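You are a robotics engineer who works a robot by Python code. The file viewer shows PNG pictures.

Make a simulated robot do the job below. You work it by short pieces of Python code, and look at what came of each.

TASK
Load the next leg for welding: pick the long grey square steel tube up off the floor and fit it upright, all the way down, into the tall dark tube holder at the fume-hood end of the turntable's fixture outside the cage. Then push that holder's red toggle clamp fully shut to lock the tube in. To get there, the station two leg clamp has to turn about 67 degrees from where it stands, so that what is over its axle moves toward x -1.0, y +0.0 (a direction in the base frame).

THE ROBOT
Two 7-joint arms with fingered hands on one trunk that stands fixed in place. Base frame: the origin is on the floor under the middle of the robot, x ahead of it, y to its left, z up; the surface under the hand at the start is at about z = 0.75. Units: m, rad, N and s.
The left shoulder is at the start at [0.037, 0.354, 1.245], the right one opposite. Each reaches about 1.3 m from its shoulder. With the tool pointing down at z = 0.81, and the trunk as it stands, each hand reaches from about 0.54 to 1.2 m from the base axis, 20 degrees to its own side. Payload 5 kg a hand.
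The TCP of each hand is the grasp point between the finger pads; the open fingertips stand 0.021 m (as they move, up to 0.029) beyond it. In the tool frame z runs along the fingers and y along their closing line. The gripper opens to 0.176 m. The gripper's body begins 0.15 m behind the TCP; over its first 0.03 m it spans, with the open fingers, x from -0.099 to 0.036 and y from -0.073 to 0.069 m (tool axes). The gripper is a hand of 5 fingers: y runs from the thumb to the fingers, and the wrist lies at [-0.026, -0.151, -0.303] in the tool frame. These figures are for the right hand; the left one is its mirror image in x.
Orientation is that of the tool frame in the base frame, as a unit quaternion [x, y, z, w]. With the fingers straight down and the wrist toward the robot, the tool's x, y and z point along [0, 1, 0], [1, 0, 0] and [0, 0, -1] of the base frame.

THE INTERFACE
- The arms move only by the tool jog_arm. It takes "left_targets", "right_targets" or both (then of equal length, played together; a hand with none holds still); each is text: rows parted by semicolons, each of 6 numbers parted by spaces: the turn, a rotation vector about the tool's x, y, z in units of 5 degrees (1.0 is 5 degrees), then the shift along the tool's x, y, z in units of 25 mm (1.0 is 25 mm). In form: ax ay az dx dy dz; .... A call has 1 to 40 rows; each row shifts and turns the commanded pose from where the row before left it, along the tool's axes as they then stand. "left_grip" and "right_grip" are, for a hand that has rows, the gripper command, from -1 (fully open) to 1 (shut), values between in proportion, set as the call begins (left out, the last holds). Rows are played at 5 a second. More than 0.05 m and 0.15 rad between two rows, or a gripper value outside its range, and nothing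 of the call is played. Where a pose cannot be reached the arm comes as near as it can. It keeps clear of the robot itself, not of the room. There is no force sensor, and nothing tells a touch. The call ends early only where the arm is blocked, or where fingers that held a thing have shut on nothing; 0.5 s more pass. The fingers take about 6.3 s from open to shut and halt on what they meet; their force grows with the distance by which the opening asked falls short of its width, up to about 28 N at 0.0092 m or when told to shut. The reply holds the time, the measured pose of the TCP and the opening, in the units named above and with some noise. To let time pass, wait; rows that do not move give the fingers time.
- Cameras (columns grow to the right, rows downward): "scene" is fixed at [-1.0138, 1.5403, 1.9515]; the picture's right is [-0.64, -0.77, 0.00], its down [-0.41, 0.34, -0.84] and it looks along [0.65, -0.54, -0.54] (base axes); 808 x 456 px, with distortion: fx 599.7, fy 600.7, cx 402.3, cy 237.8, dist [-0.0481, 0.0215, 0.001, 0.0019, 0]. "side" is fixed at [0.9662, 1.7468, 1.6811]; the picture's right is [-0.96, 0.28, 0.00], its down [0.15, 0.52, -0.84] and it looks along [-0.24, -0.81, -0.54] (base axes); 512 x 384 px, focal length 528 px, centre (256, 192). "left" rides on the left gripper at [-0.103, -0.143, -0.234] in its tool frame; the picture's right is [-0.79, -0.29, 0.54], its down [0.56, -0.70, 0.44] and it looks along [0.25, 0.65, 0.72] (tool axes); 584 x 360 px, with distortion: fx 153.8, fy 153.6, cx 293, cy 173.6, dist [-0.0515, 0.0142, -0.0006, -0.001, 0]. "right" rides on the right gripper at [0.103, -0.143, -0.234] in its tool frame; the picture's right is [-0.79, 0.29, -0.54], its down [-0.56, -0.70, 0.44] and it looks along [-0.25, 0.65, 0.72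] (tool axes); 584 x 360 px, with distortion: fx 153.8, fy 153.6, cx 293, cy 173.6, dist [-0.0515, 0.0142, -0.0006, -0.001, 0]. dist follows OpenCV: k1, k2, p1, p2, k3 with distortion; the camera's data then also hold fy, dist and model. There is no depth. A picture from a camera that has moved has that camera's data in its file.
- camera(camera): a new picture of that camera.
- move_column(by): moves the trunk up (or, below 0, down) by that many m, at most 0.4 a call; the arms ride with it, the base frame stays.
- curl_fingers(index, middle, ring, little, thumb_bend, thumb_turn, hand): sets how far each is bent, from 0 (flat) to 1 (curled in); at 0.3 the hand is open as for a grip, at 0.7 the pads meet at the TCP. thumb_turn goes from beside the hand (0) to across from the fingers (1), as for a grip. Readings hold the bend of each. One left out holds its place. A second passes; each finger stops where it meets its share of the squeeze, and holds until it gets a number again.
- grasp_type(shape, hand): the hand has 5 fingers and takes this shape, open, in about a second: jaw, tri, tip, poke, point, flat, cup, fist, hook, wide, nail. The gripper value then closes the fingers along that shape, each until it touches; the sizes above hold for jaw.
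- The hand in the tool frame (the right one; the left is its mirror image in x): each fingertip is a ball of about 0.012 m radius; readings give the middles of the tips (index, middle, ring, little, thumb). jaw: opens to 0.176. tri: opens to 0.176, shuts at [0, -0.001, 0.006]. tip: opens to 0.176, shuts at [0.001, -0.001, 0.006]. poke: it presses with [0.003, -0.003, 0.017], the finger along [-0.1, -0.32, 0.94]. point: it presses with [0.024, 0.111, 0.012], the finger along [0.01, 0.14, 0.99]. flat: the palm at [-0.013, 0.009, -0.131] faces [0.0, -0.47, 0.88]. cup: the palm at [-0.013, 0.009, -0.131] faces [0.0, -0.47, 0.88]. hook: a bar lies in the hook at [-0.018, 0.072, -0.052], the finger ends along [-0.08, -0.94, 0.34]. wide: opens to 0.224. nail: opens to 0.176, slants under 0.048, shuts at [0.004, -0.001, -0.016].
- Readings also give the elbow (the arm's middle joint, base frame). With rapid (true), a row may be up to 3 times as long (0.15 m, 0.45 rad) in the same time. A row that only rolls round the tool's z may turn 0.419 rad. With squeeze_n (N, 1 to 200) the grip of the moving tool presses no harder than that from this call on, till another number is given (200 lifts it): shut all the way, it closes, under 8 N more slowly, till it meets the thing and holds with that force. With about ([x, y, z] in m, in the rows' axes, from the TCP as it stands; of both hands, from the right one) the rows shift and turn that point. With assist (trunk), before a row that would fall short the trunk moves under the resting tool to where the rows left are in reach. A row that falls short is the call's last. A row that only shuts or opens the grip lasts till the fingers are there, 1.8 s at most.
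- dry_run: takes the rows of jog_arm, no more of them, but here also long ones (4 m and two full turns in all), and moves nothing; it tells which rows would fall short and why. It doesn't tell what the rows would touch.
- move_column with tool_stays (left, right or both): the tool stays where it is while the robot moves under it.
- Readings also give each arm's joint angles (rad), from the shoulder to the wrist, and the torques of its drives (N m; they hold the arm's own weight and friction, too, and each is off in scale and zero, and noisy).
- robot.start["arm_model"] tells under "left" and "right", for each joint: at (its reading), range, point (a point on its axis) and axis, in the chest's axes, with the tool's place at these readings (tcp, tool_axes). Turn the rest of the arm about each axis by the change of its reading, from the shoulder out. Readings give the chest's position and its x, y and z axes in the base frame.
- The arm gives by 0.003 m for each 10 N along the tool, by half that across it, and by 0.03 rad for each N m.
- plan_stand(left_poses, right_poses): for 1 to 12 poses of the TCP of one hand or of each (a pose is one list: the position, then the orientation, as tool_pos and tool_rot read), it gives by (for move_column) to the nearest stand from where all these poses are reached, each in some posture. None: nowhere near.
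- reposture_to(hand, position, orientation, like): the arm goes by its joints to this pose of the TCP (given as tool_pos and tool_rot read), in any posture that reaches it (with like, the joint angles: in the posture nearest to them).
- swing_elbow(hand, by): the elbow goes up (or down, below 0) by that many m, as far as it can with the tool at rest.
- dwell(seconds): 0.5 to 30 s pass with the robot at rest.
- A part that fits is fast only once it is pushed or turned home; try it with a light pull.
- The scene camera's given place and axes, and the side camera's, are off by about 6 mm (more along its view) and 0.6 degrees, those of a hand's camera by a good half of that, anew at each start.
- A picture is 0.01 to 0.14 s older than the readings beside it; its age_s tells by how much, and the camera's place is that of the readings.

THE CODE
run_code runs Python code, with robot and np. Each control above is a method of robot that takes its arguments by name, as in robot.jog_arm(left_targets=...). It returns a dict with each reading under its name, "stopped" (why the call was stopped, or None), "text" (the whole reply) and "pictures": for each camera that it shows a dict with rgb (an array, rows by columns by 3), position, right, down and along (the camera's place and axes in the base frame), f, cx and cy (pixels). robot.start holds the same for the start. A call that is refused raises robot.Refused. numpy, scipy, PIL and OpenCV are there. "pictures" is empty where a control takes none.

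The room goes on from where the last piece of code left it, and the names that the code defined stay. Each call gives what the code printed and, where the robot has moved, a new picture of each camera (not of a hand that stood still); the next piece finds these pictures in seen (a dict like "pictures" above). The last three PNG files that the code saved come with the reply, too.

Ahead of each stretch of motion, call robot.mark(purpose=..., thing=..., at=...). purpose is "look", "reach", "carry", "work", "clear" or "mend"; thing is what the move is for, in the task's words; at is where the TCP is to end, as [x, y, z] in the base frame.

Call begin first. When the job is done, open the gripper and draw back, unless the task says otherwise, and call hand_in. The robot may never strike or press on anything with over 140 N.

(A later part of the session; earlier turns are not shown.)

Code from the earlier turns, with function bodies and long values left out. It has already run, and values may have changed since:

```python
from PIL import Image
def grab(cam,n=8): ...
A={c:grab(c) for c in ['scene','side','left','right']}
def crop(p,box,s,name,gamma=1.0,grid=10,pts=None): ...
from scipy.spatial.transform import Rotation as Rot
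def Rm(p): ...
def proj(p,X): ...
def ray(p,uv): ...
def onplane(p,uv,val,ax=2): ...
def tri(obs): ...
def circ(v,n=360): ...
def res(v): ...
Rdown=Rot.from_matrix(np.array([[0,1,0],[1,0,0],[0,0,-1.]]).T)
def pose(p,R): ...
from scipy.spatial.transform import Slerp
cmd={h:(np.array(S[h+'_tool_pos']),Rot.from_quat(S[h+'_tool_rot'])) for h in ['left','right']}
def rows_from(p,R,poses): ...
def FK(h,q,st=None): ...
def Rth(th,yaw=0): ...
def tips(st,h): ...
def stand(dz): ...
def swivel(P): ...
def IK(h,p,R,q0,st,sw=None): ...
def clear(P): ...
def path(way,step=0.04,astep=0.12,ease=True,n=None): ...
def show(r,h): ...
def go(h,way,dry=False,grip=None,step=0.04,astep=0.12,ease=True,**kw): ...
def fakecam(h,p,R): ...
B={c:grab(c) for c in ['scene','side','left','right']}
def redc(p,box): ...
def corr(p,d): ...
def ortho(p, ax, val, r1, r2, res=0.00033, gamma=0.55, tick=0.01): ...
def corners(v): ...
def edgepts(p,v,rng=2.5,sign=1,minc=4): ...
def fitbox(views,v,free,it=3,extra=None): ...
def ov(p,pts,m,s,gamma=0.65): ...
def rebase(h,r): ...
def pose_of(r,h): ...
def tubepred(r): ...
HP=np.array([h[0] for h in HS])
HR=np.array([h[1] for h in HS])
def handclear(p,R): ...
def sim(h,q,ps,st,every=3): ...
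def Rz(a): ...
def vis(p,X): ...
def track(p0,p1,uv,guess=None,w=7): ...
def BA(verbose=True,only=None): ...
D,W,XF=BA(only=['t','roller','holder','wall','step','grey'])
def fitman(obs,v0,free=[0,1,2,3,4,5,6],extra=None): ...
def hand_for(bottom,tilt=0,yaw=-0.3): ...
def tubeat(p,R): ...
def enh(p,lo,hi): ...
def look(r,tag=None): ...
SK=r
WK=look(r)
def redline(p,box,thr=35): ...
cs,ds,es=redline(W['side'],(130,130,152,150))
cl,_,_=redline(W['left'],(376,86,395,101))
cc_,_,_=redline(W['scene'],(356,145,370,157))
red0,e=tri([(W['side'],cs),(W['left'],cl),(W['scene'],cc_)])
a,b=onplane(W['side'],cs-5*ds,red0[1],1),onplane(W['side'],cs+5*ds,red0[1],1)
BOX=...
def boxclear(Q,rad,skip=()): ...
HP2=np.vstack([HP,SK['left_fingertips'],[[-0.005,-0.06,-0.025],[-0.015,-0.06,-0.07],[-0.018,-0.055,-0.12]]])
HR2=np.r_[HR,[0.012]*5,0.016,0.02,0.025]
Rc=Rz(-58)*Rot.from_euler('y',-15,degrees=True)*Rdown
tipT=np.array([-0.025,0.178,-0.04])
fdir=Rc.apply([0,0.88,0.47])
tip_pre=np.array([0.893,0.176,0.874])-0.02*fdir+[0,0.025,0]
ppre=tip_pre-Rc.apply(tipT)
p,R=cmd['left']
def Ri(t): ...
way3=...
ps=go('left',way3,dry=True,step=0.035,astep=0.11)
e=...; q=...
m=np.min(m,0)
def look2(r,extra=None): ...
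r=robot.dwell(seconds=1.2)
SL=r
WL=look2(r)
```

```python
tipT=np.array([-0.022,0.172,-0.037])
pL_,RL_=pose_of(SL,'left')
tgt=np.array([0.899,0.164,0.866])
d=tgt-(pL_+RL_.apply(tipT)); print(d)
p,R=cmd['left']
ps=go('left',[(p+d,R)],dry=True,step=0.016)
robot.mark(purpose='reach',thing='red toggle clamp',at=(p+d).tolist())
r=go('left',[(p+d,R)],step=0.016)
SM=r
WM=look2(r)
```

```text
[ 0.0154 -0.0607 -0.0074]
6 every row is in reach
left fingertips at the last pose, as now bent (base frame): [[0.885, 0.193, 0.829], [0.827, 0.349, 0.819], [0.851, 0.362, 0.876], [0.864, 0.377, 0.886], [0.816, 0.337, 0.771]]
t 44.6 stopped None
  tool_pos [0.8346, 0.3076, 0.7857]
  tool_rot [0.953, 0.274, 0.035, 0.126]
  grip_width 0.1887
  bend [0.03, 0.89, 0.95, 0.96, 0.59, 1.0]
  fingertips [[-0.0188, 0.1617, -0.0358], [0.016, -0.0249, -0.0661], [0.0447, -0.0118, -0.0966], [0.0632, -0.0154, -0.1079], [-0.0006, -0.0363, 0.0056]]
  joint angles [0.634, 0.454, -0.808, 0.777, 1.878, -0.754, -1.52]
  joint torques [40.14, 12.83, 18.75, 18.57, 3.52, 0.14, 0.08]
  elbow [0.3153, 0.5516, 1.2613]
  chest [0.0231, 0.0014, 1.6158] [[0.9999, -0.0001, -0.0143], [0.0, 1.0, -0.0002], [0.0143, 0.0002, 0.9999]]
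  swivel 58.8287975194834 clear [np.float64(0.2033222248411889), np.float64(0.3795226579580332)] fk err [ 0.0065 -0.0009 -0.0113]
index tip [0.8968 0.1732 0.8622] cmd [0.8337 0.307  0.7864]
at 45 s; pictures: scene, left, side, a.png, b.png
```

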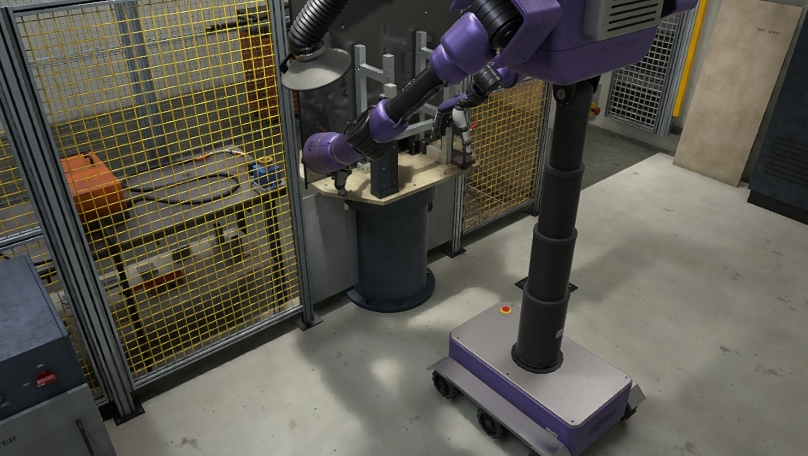

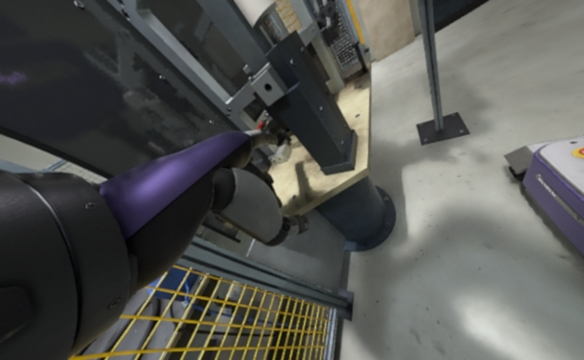

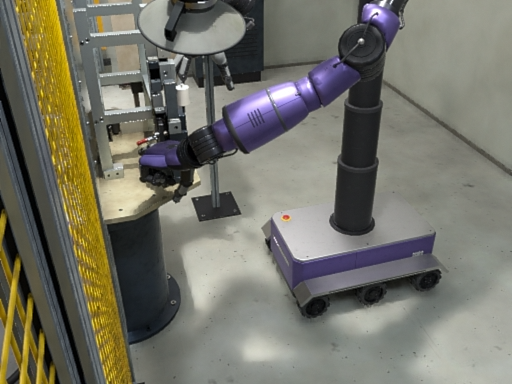

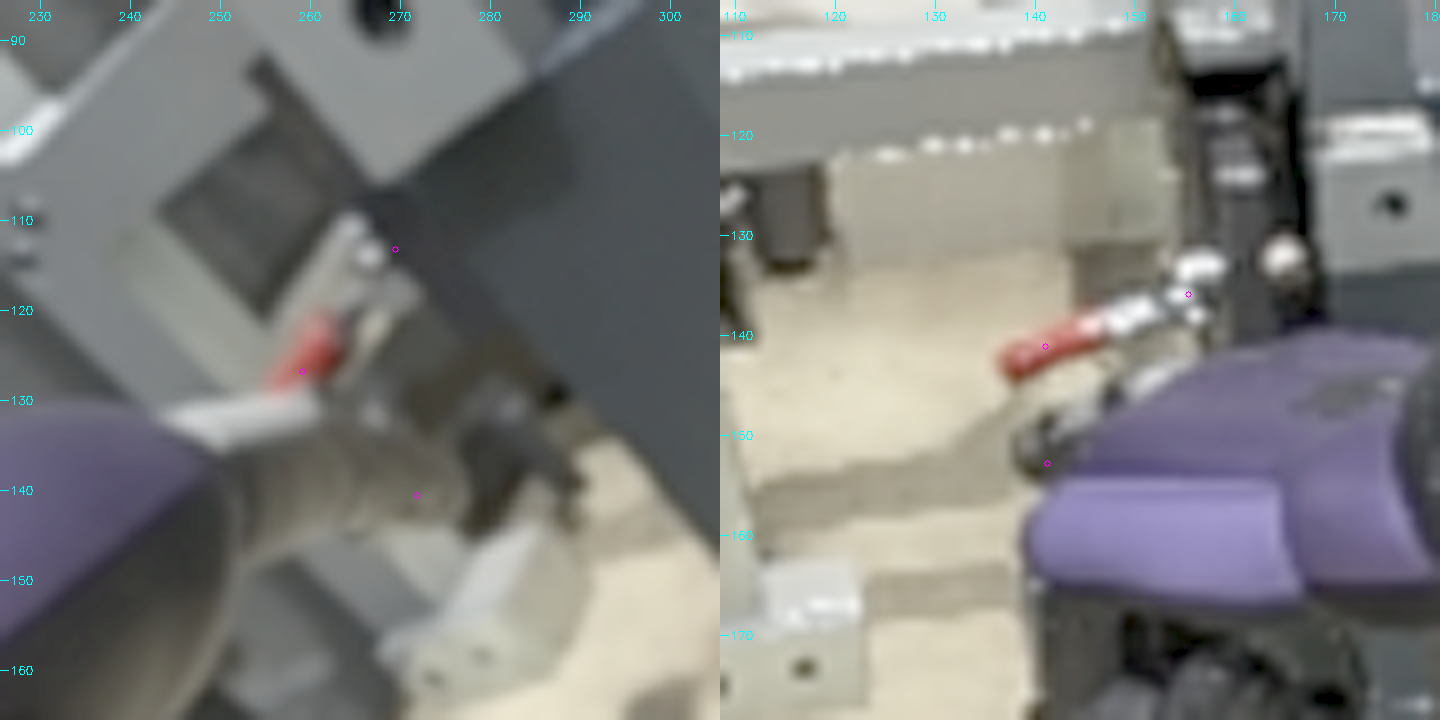

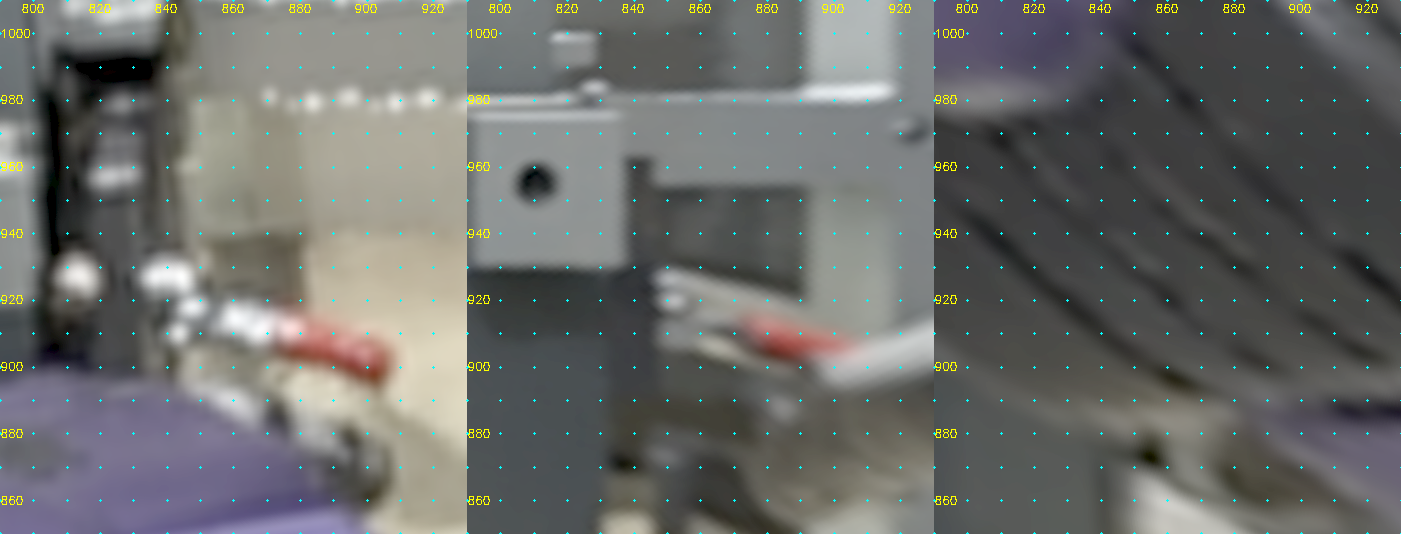

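```python
tipT=np.array(SM['left_fingertips'][0]); fT=np.array([0,0.73,0.68]); fT/=np.linalg.norm(fT)
piv=np.array([0.845,0.177,0.9185])
p0,R0=cmd['left']; bias=np.array(SM['left_tool_pos'])-p0
def clamp_pose(a,piv=piv,rc=0.05,over=0.0):
    t=np.clip((a+35)/88,0,1); R=R0*Rot.from_rotvec([-np.radians(12*t),0,0]); f=R.apply(fT)
    h=np.array([np.cos(np.radians(a)),0,np.sin(np.radians(a))]); n=np.cross(f,h); n/=np.linalg.norm(n)
    tip=piv+rc*h-(0.0185-over)*n+0.016*f
    return tip-R.apply(tipT)-bias*0.5,R,tip,f,n
angs=[-30,-20,-12,-4,4,12,20,28,35,42,47,51,53]
HP3=np.vstack([HP[:24],HP[-3:],SM['left_fingertips'],[tipT-k*np.array([0,0.77,0.64]) for k in (0.03,0.06,0.09,0.12)],[[-0.005,-0.06,-0.025],[-0.015,-0.06,-0.07],[-0.018,-0.055,-0.12]]]); HR3=np.r_[HR[:24],HR[-3:],[0.012]*5,[0.014]*4,0.016,0.02,0.025]
q=np.array(SM['left_joint angles']); ps=[]
for a in angs:
    pp,RR,tip,f,n=clamp_pose(a); ps.append((pp,RR)); q,e=IK('left',pp,RR,q,SM); P=FK('left',q,SM)[0]
    print(a,tip,pp,f.round(2),n.round(2),np.round(clear(P),3),handclear(pp,RR)[0],boxclear(RR.apply(HP3)+pp,HR3,('handle',)),round(e,3))
print(robot.dry_run(left_targets=rows_from(p0,R0,ps))['text'])
```

```text
-30 [0.8868 0.1688 0.8705] [0.8249 0.3023 0.7927] [ 0.47 -0.75 -0.46] [ 0.49 -0.21  0.85] [0.209 0.386] 0.214 ('xwall', 0.006) 0.0
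-20 [0.8936 0.1705 0.8779] [0.8327 0.3024 0.7966] [ 0.48 -0.76 -0.44] [ 0.33 -0.31  0.89] [0.208 0.385] 0.214 ('xwall', 0.012) 0.0
-12 [0.898  0.1716 0.8846] [0.838  0.3021 0.8006] [ 0.48 -0.77 -0.42] [ 0.19 -0.37  0.91] [0.207 0.384] 0.214 ('xwall', 0.016) 0.0
-4 [0.9015 0.1725 0.8919] [0.8423 0.3017 0.8052] [ 0.49 -0.78 -0.4 ] [ 0.06 -0.43  0.9 ] [0.206 0.383] 0.213 ('xwall', 0.02) 0.0
4 [0.9038 0.1732 0.8995] [0.8456 0.3009 0.8102] [ 0.49 -0.78 -0.39] [-0.06 -0.47  0.88] [0.206 0.383] 0.212 ('xwall', 0.022) 0.0
12 [0.9051 0.1737 0.9074] [0.8477 0.3    0.8154] [ 0.49 -0.79 -0.37] [-0.18 -0.51  0.84] [0.206 0.384] 0.211 ('xwall', 0.023) 0.0
20 [0.9053 0.1741 0.9153] [0.8489 0.2989 0.8207] [ 0.5  -0.79 -0.35] [-0.29 -0.53  0.8 ] [0.207 0.385] 0.21 ('xwall', 0.024) 0.0
28 [0.9044 0.1744 0.923 ] [0.8489 0.2976 0.8259] [ 0.5  -0.8  -0.33] [-0.39 -0.55  0.74] [0.209 0.387] 0.209 ('xwall', 0.023) 0.0
35 [0.9028 0.1745 0.9296] [0.8482 0.2963 0.8302] [ 0.5  -0.8  -0.32] [-0.47 -0.56  0.68] [0.211 0.389] 0.208 ('xwall', 0.022) 0.0
42 [0.9004 0.1746 0.9359] [0.8467 0.295  0.8343] [ 0.51 -0.81 -0.3 ] [-0.55 -0.57  0.61] [0.214 0.392] 0.208 ('xwall', 0.021) 0.0
47 [0.8983 0.1746 0.9401] [0.8453 0.2939 0.837 ] [ 0.51 -0.81 -0.29] [-0.6  -0.57  0.56] [0.216 0.394] 0.209 ('xwall', 0.019) 0.0
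51 [0.8964 0.1746 0.9434] [0.8439 0.2931 0.839 ] [ 0.51 -0.81 -0.28] [-0.64 -0.57  0.52] [0.218 0.396] 0.209 ('xwall', 0.018) 0.0
53 [0.8953 0.1746 0.9449] [0.8431 0.2927 0.84  ] [ 0.51 -0.82 -0.28] [-0.65 -0.57  0.49] [0.22  0.397] 0.209 ('xwall', 0.017) 0.0
every row is in reach
left fingertips at the last pose, as now bent (base frame): [[0.894, 0.175, 0.944], [0.829, 0.347, 0.886], [0.851, 0.364, 0.92], [0.863, 0.38, 0.929], [0.827, 0.319, 0.818]]
at 45 s; pictures: scene, side
```

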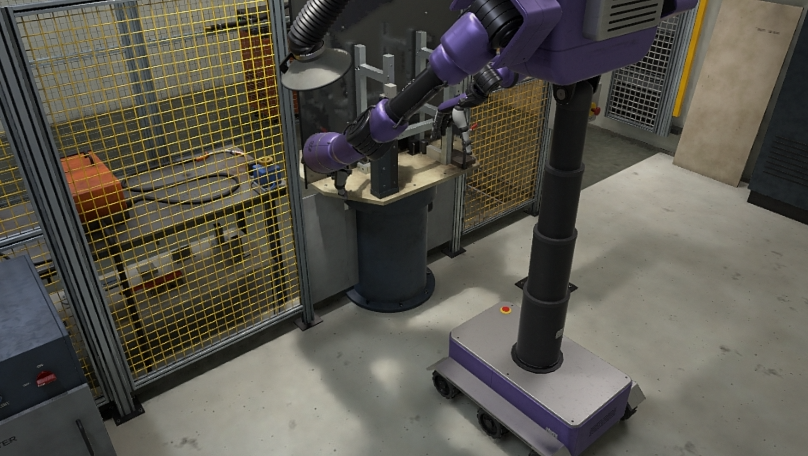

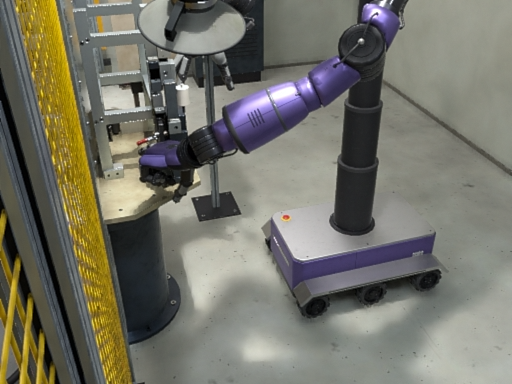

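```python
ps=[]
for a in angs[1:]:
    pp,RR,tip,f,n=clamp_pose(a); ps.append((pp+0.005*f,RR))
ps=[((p0+ps[0][0])/2,Slerp([0,1],Rot.concatenate([R0,ps[0][1]]))(0.5))]+ps
robot.mark(purpose='work',thing='red toggle clamp',at=ps[-1][0].tolist())
r=robot.jog_arm(left_targets=rows_from(p0,R0,ps)); cmd['left']=ps[-1]; show(r,'left')
SN=r
WN=look2(r)
def lever(w):
    cs,ds,es=redline(w['side'],(130,110,160,150)); a,b=onplane(w['side'],cs-5*ds,0.1772,1),onplane(w['side'],cs+5*ds,0.1772,1); c=onplane(w['side'],cs,0.1772,1)
    print('red centre',c,'line angle',np.degrees(np.arctan((a[2]-b[2])/(a[0]-b[0]))).round(1),'about pivot',np.degrees(np.arctan2(c[2]-piv[2],c[0]-piv[0])).round(1),'r',np.linalg.norm(c-piv).round(4),es)
lever(WM); lever(WN)
```

```text
t 47.7 stopped None
  tool_pos [0.8462, 0.2923, 0.8339]
  tool_rot [0.934, 0.275, 0.061, 0.221]
  grip_width 0.188
  bend [0.04, 0.9, 0.95, 0.96, 0.59, 1.0]
  fingertips [[-0.0188, 0.1617, -0.0358], [0.0162, -0.0237, -0.0677], [0.0447, -0.0118, -0.0966], [0.0632, -0.0154, -0.1079], [-0.0006, -0.0363, 0.0056]]
  joint angles [0.564, 0.45, -0.639, 0.817, 2.012, -0.819, -1.679]
  joint torques [41.54, 10.8, 18.3, 25.1, 5.35, -3.71, -0.11]
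  elbow [0.2872, 0.5529, 1.2463]
  chest [0.0223, 0.0003, 1.6171] [[0.9999, 0.0, -0.0147], [0.0, 1.0, -0.0001], [0.0147, 0.0001, 0.9999]]
  swivel 51.74315750474581 clear [np.float64(0.21692912204017634), np.float64(0.3927349281304605)] fk err [ 0.0078  0.0012 -0.0136]
index tip [0.9006 0.1742 0.9382] cmd [0.8456 0.2886 0.8386]
red centre [0.8913 0.1772 0.9065] line angle -16.8 about pivot -14.6 r 0.0478 [0.9201 2.5592]
red centre [0.8829 0.1772 0.9656] line angle 19.9 about pivot 51.1 r 0.0604 [0.8448 1.1505]
at 48 s; pictures: scene, left, side, a.png, b.png
```

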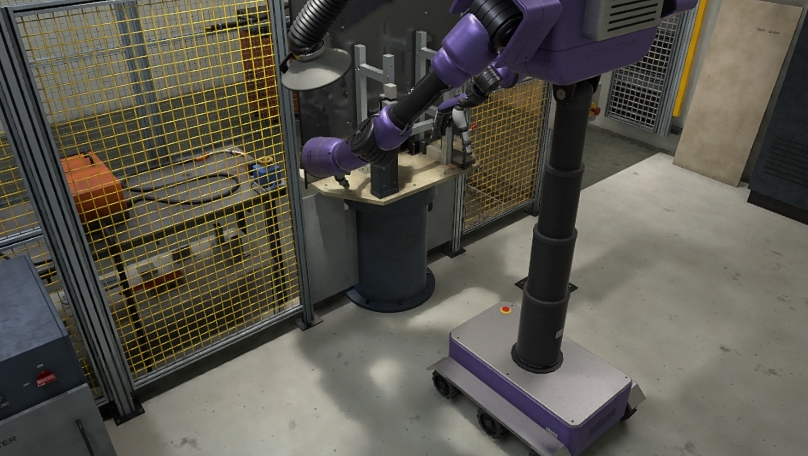

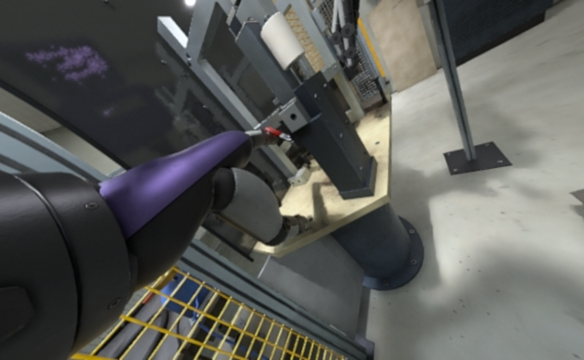

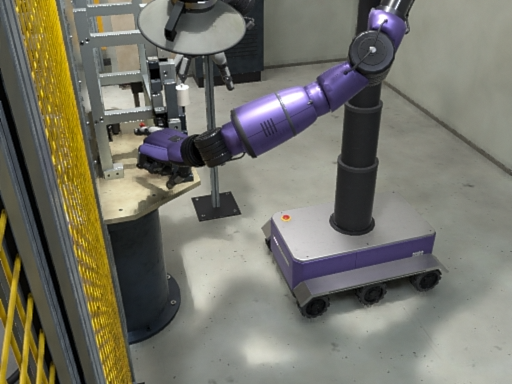

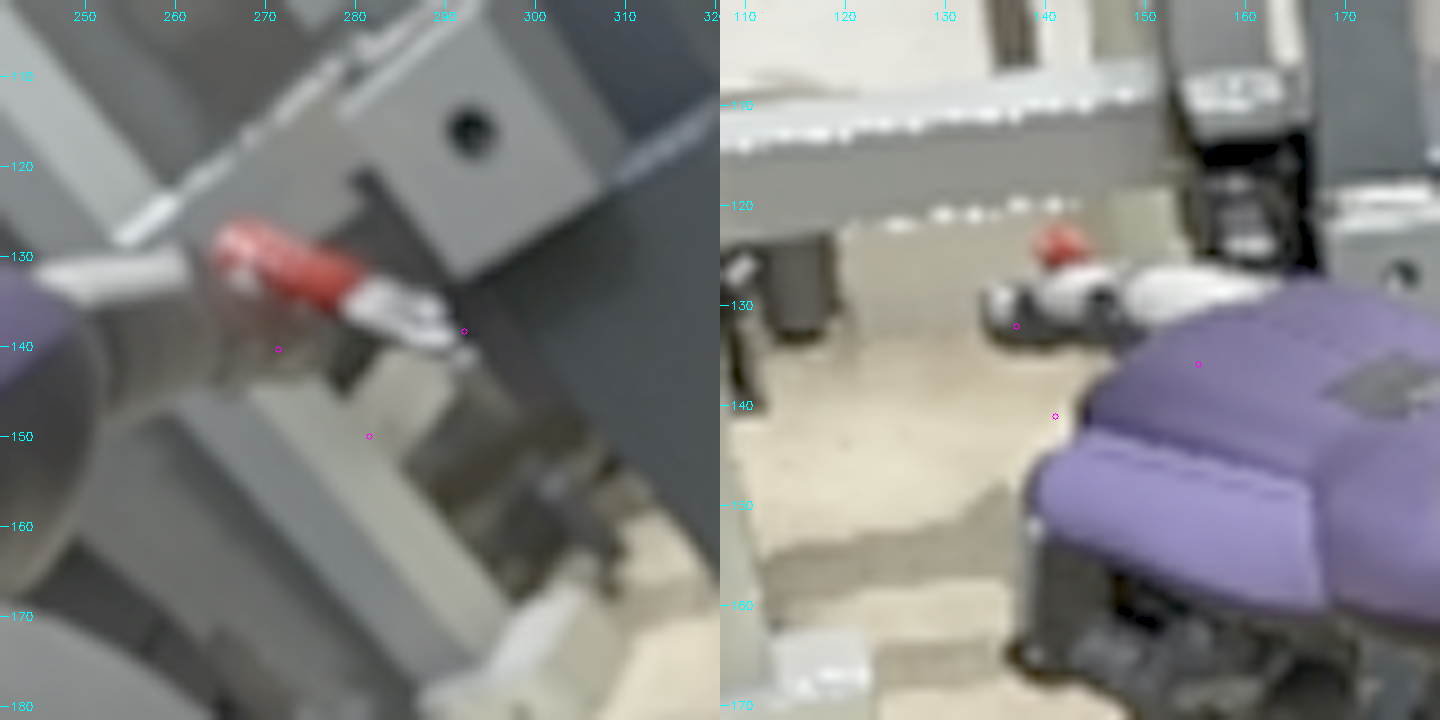

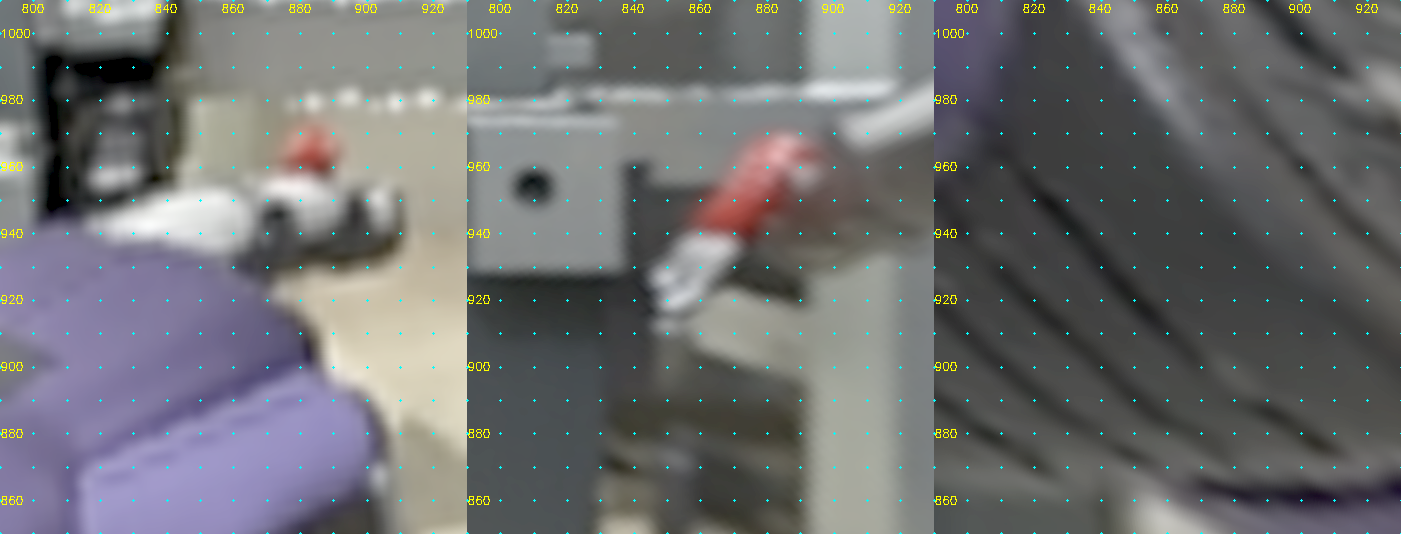

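```python
def force(r,r0):
    P,ax,T=FK('left',r['left_joint angles'],r); tip=tips(r,'left')[0]
    J=np.array([np.cross(ax[i],tip-P[i]) for i in range(7)]); dt=np.array(r['left_joint torques'])-r0['left_joint torques']
    w=1/np.array([3,3,2,2,0.7,0.7,0.3]); return np.linalg.lstsq(J*w[:,None],dt*w,rcond=None)[0]
print(force(SN,SM))
def leverL(w,c='left'):
    res=0.0003; im=ortho(w[c],1,0.177,(0.84,0.92),(0.885,0.985),res,1.0,tick=1).astype(float)
    m=np.clip((im[...,0]-im[...,1])-30,0,30); yy,xx=np.mgrid[:m.shape[0],:m.shape[1]]; X=0.84+xx*res; Z=0.985-yy*res
    cx,cz=(m*X).sum()/m.sum(),(m*Z).sum()/m.sum(); d=np.stack([X-cx,Z-cz],-1).reshape(-1,2); e,v=np.linalg.eigh((d.T*m.ravel())@d/m.sum())
    print(c,round(cx,4),round(cz,4),'axis',np.degrees(np.arctan(v[1,1]/v[0,1])).round(1),'about pivot',np.degrees(np.arctan2(cz-0.9185,cx-0.847)).round(1),np.sqrt(e))
leverL(WL); leverL(WN); leverL(WL,'side'); leverL(WN,'side')
```

```text
[-8.8384 -0.7492  9.2708]
left 0.8915 0.905 axis -17.8 about pivot -16.9 [0.003  0.0099]
left 0.8755 0.9541 axis 46.9 about pivot 51.4 [0.0042 0.01  ]
side 0.8913 0.9061 axis -16.8 about pivot -15.6 [0.0039 0.0091]
side 0.883 0.9653 axis 26.3 about pivot 52.5 [0.0033 0.0041]
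at 48 s; pictures: none, as the robot has not moved
```

```python
ps=[]
for a in [55.5,58]:
    pp,RR,tip,f,n=clamp_pose(a); ps.append((pp+0.005*f,RR))
robot.mark(purpose='work',thing='red toggle clamp',at=ps[-1][0].tolist())
r=robot.jog_arm(left_targets=rows_from(*cmd['left'],ps)); cmd['left']=ps[-1]; show(r,'left')
SO=r
WO=look2(r)
print(force(SO,SM)); leverL(WO); leverL(WO,'side')
```

```text
t 48.6 stopped None
  tool_pos [0.8444, 0.2919, 0.8381]
  tool_rot [0.932, 0.283, 0.057, 0.22]
  grip_width 0.1887
  bend [0.02, 0.9, 0.95, 0.96, 0.59, 1.0]
  fingertips [[-0.0207, 0.1632, -0.0353], [0.0162, -0.0237, -0.0677], [0.0447, -0.0118, -0.0966], [0.0632, -0.0154, -0.1079], [-0.0006, -0.0363, 0.0056]]
  joint angles [0.555, 0.464, -0.646, 0.852, 2.004, -0.799, -1.639]
  joint torques [39.33, 10.77, 16.59, 24.24, 4.39, -5.2, -0.5]
  elbow [0.2861, 0.5585, 1.2451]
  chest [0.0227, 0.0004, 1.6171] [[0.9999, 0.0, -0.015], [0.0, 1.0, -0.0002], [0.015, 0.0002, 0.9999]]
  swivel 52.439090090512856 clear [np.float64(0.2156020824652726), np.float64(0.3910574021978178)] fk err [ 0.0075  0.0007 -0.0135]
index tip [0.901  0.1725 0.9423] cmd [0.8427 0.2886 0.8422]
[-13.4144  -0.0785   8.5509]
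left 0.8761 0.9553 axis 47.4 about pivot 51.6 [0.0045 0.01  ]
side 0.8829 0.9654 axis 26.2 about pivot 52.6 [0.0034 0.0042]
at 49 s; pictures: scene, left, side, a.png, b.png
```

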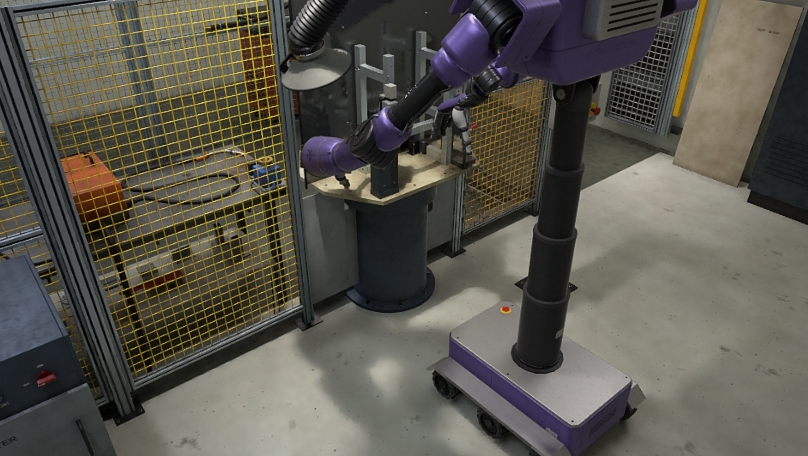

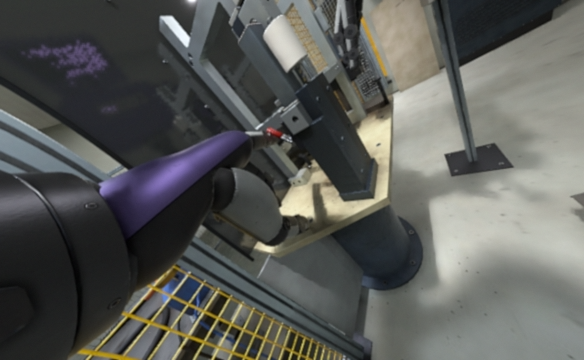

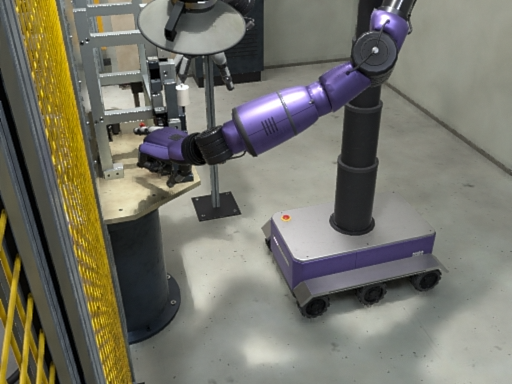

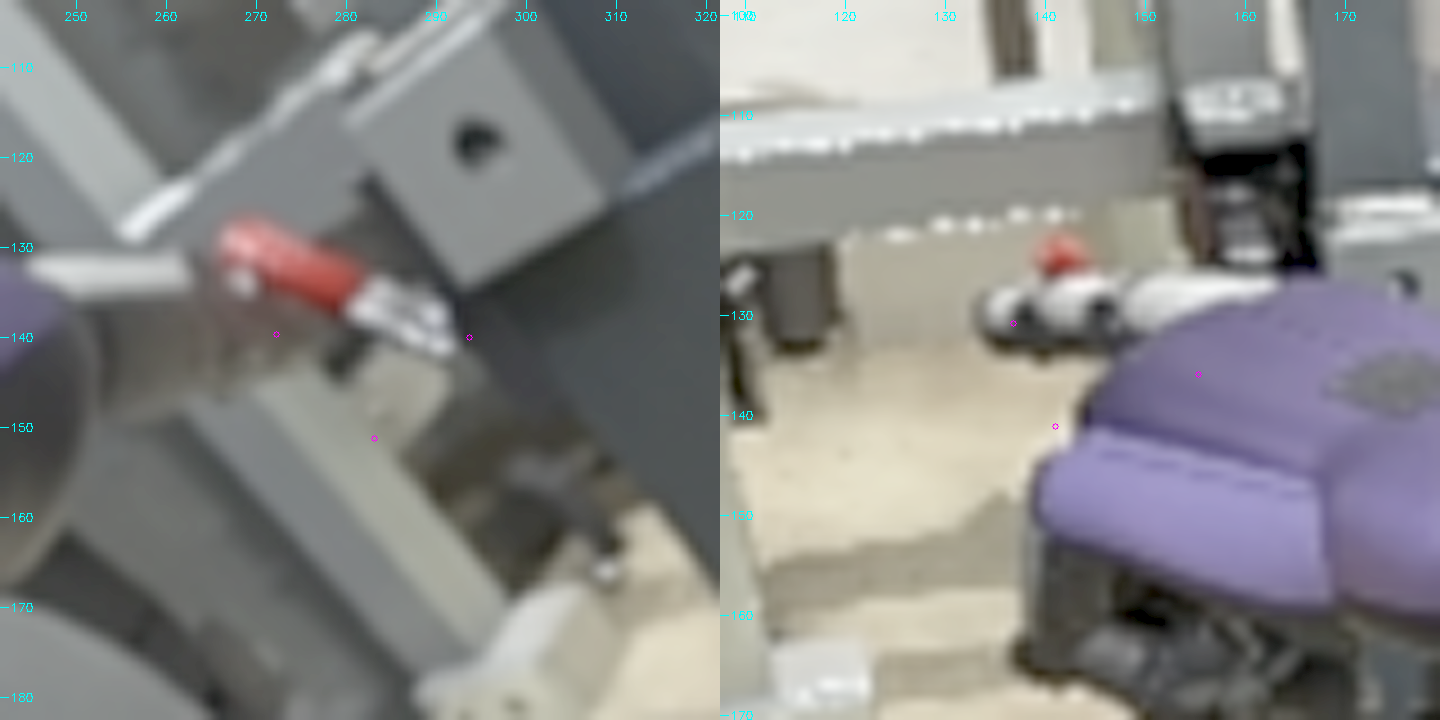

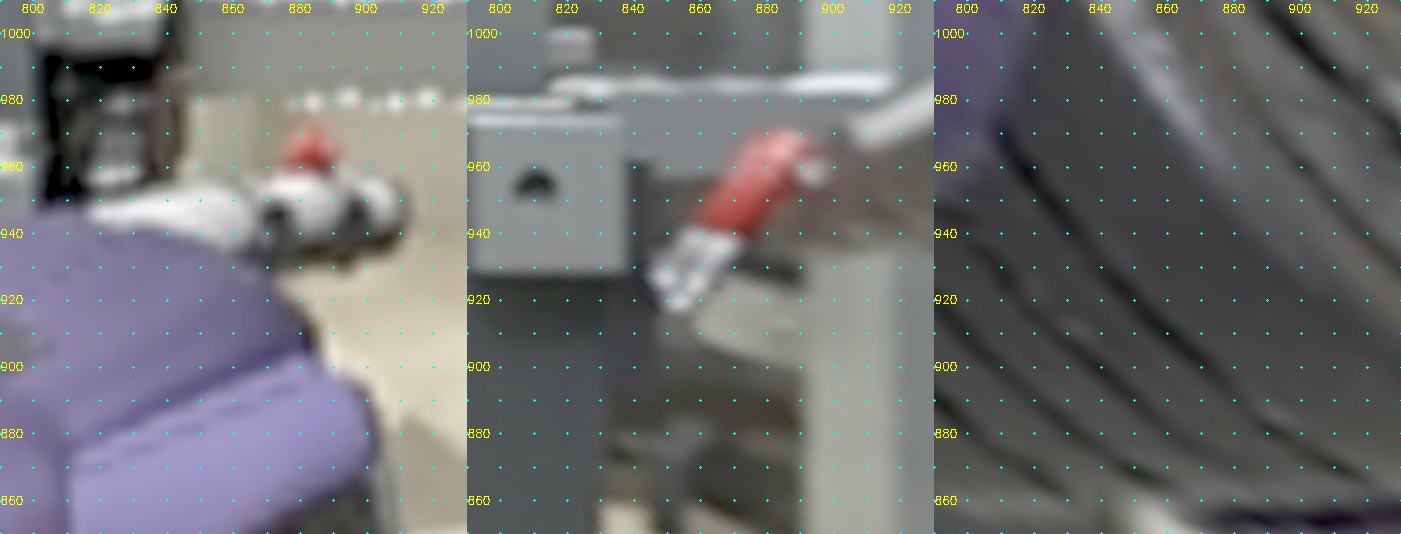

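```python
p,R=cmd['left']
way4=[(p+[0.012,0.022,-0.008],R),([0.80,0.40,0.85],R),([0.62,0.49,0.88],Rz(-45)*Rot.from_euler('y',-18,degrees=True)*Rdown)]
ps=go('left',way4,dry=True,step=0.035)
q=np.array(SO['left_joint angles']); m=[]
for pp,RR in ps:
    q,e=IK('left',np.array(pp),RR,q,SO); P=FK('left',q,SO)[0]; m.append([clear(P)[0],*handclear(pp,RR),boxclear(RR.apply(HP3)+pp,HR3,('handle',))[1],-e])
m=np.min(m,0); print(m,P[3])
assert m[0]>0.15 and m[4]>0.01 and m[5]>-0.01
robot.mark(purpose='clear',thing='red toggle clamp',at=[0.62,0.49,0.88])
r=go('left',way4,step=0.035,grip=-1.0)
SP=r
Z={c:grab(c) for c in ['scene','side','left','right']}
WZ={c:corr(Z[c],D[c]) for c in Z}; WZ['right']=dict(W['rightG'],rgb=Z['right']['rgb'])
leverL(WZ,'side'); lever(WZ)
Image.fromarray(np.hstack([crop(w,(110,0,260,200),4,'tmp.jpg',0.65,20) for w in (A['side'],Z['side'])])).save('a.png')
Image.fromarray(np.hstack([ortho(WZ['side'],1,0.192,(0.72,0.92),(0.74,1.12),0.0004),ortho(WZ['right'],0,0.77,(0.09,0.24),(0.74,1.12),0.0004),ortho(WZ['left'],1,0.192,(0.72,0.92),(0.74,1.12),0.0004)])).save('b.png')
Image.fromarray(np.vstack([B['right']['rgb'],Z['right']['rgb']])).save('c.png')
```

```text
12 every row is in reach
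left fingertips at the last pose, as now bent (base frame): [[0.708, 0.375, 0.963], [0.6, 0.533, 0.937], [0.622, 0.551, 0.968], [0.631, 0.569, 0.977], [0.597, 0.514, 0.863]]
[ 0.2116  0.198   0.301   0.417   0.025  -0.    ] [0.0612 0.7717 1.3425]
t 52.2 stopped None
  tool_pos [0.6192, 0.4903, 0.8786]
  tool_rot [0.913, 0.378, 0.06, 0.141]
  grip_width 0.1689
  bend [0.31, 0.3, 0.95, 0.96, 0.33, 0.97]
  fingertips [[-0.015, 0.0959, 0.0069], [0.0151, 0.0995, 0.0067], [0.0447, -0.0118, -0.0966], [0.0632, -0.0154, -0.1079], [0.0, -0.1025, 0.0038]]
  joint angles [0.03, 1.037, -0.567, 1.581, 2.046, -0.426, -1.328]
  joint torques [20.56, 40.64, 28.59, 16.8, 2.29, 2.15, -0.28]
  elbow [0.0558, 0.7721, 1.3472]
  chest [0.0227, 0.0007, 1.6149] [[0.9999, 0.0, -0.0142], [0.0, 1.0, -0.0001], [0.0142, 0.0001, 0.9999]]
  swivel 87.76059753119232 clear [np.float64(0.29729798795417783), np.float64(0.4777700567813771)] fk err [ 0.0077 -0.0004 -0.008 ]
side 0.8767 0.956 axis 51.4 about pivot 51.6 [0.0036 0.0107]
red centre [0.877  0.1772 0.9566] line angle 50.6 about pivot 50.0 r 0.0498 [0.9669 3.0543]
at 54 s; pictures: scene, left, side, a.png, b.png, c.png
```

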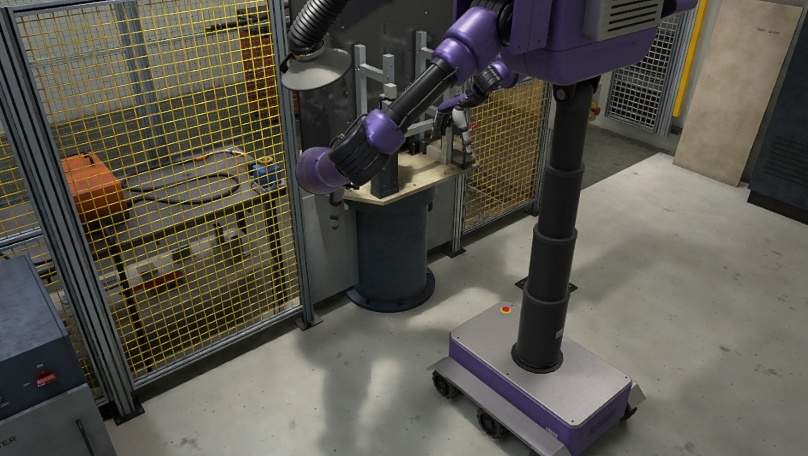

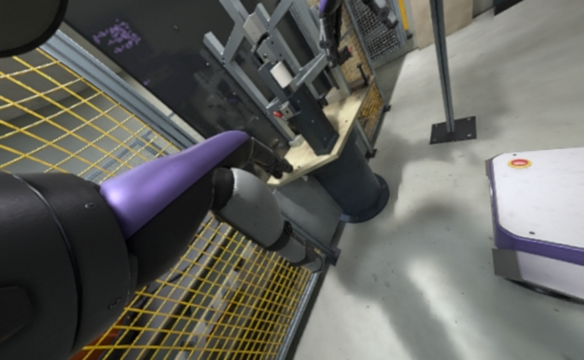

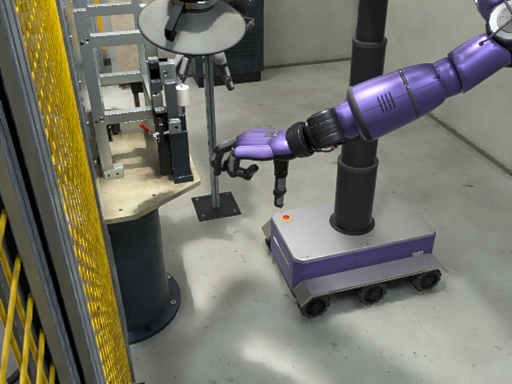

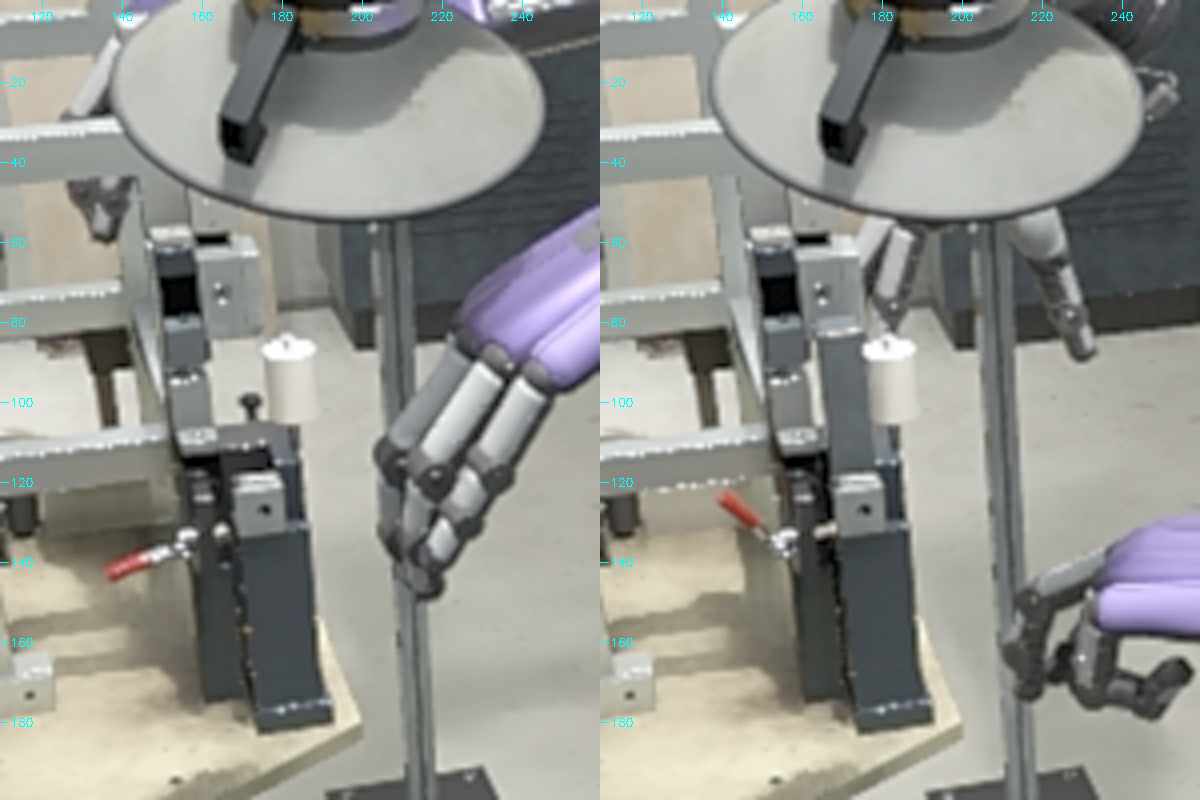

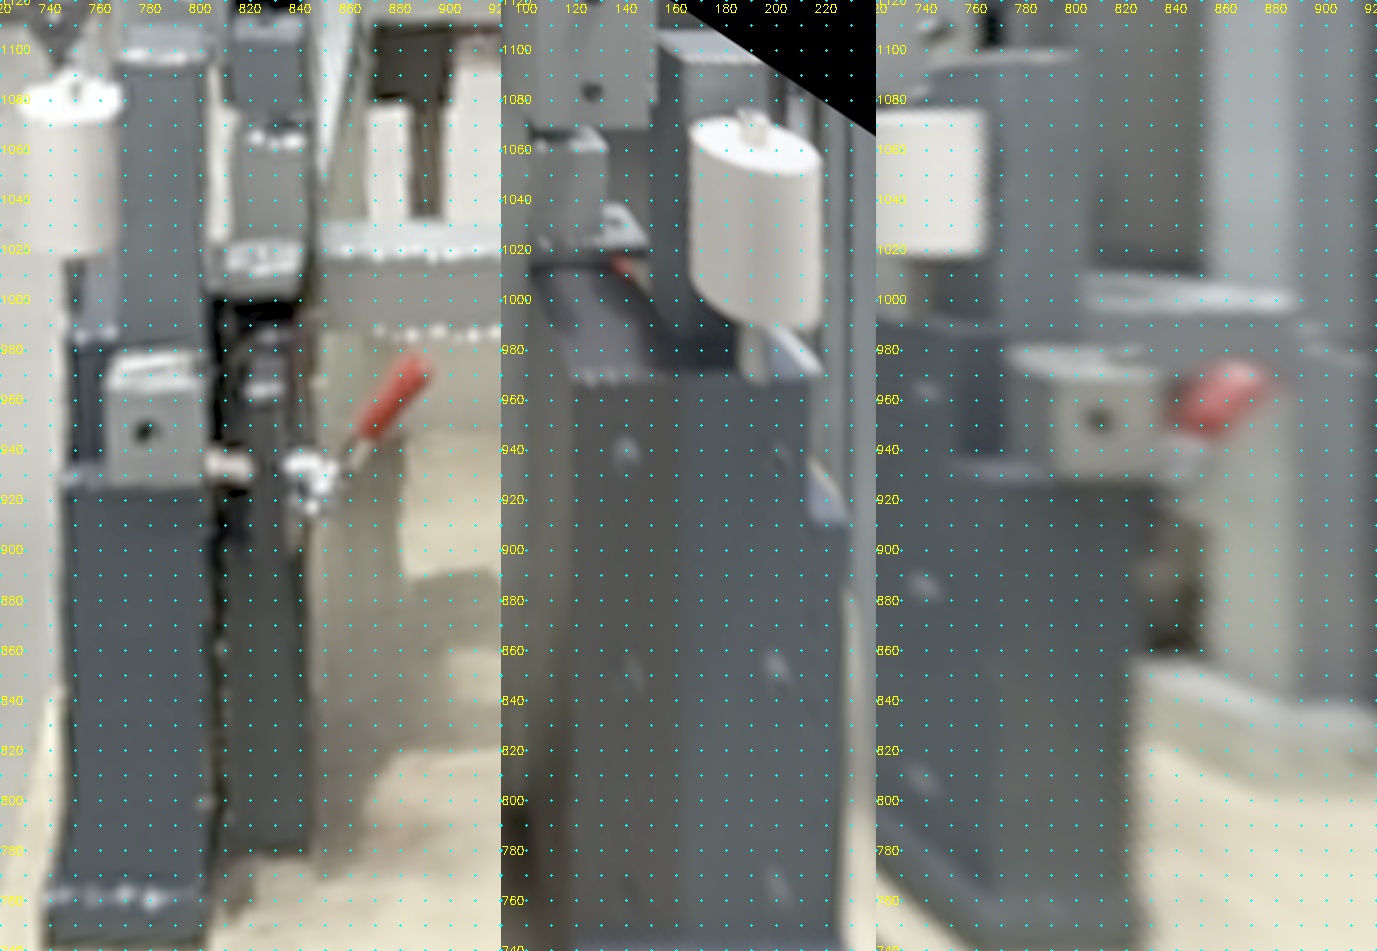

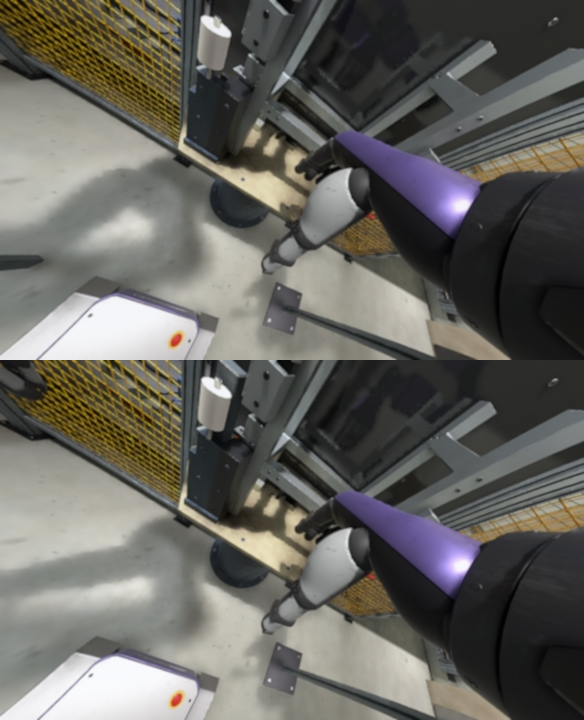

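Request:
hand_in()

```text
Handed in.
```

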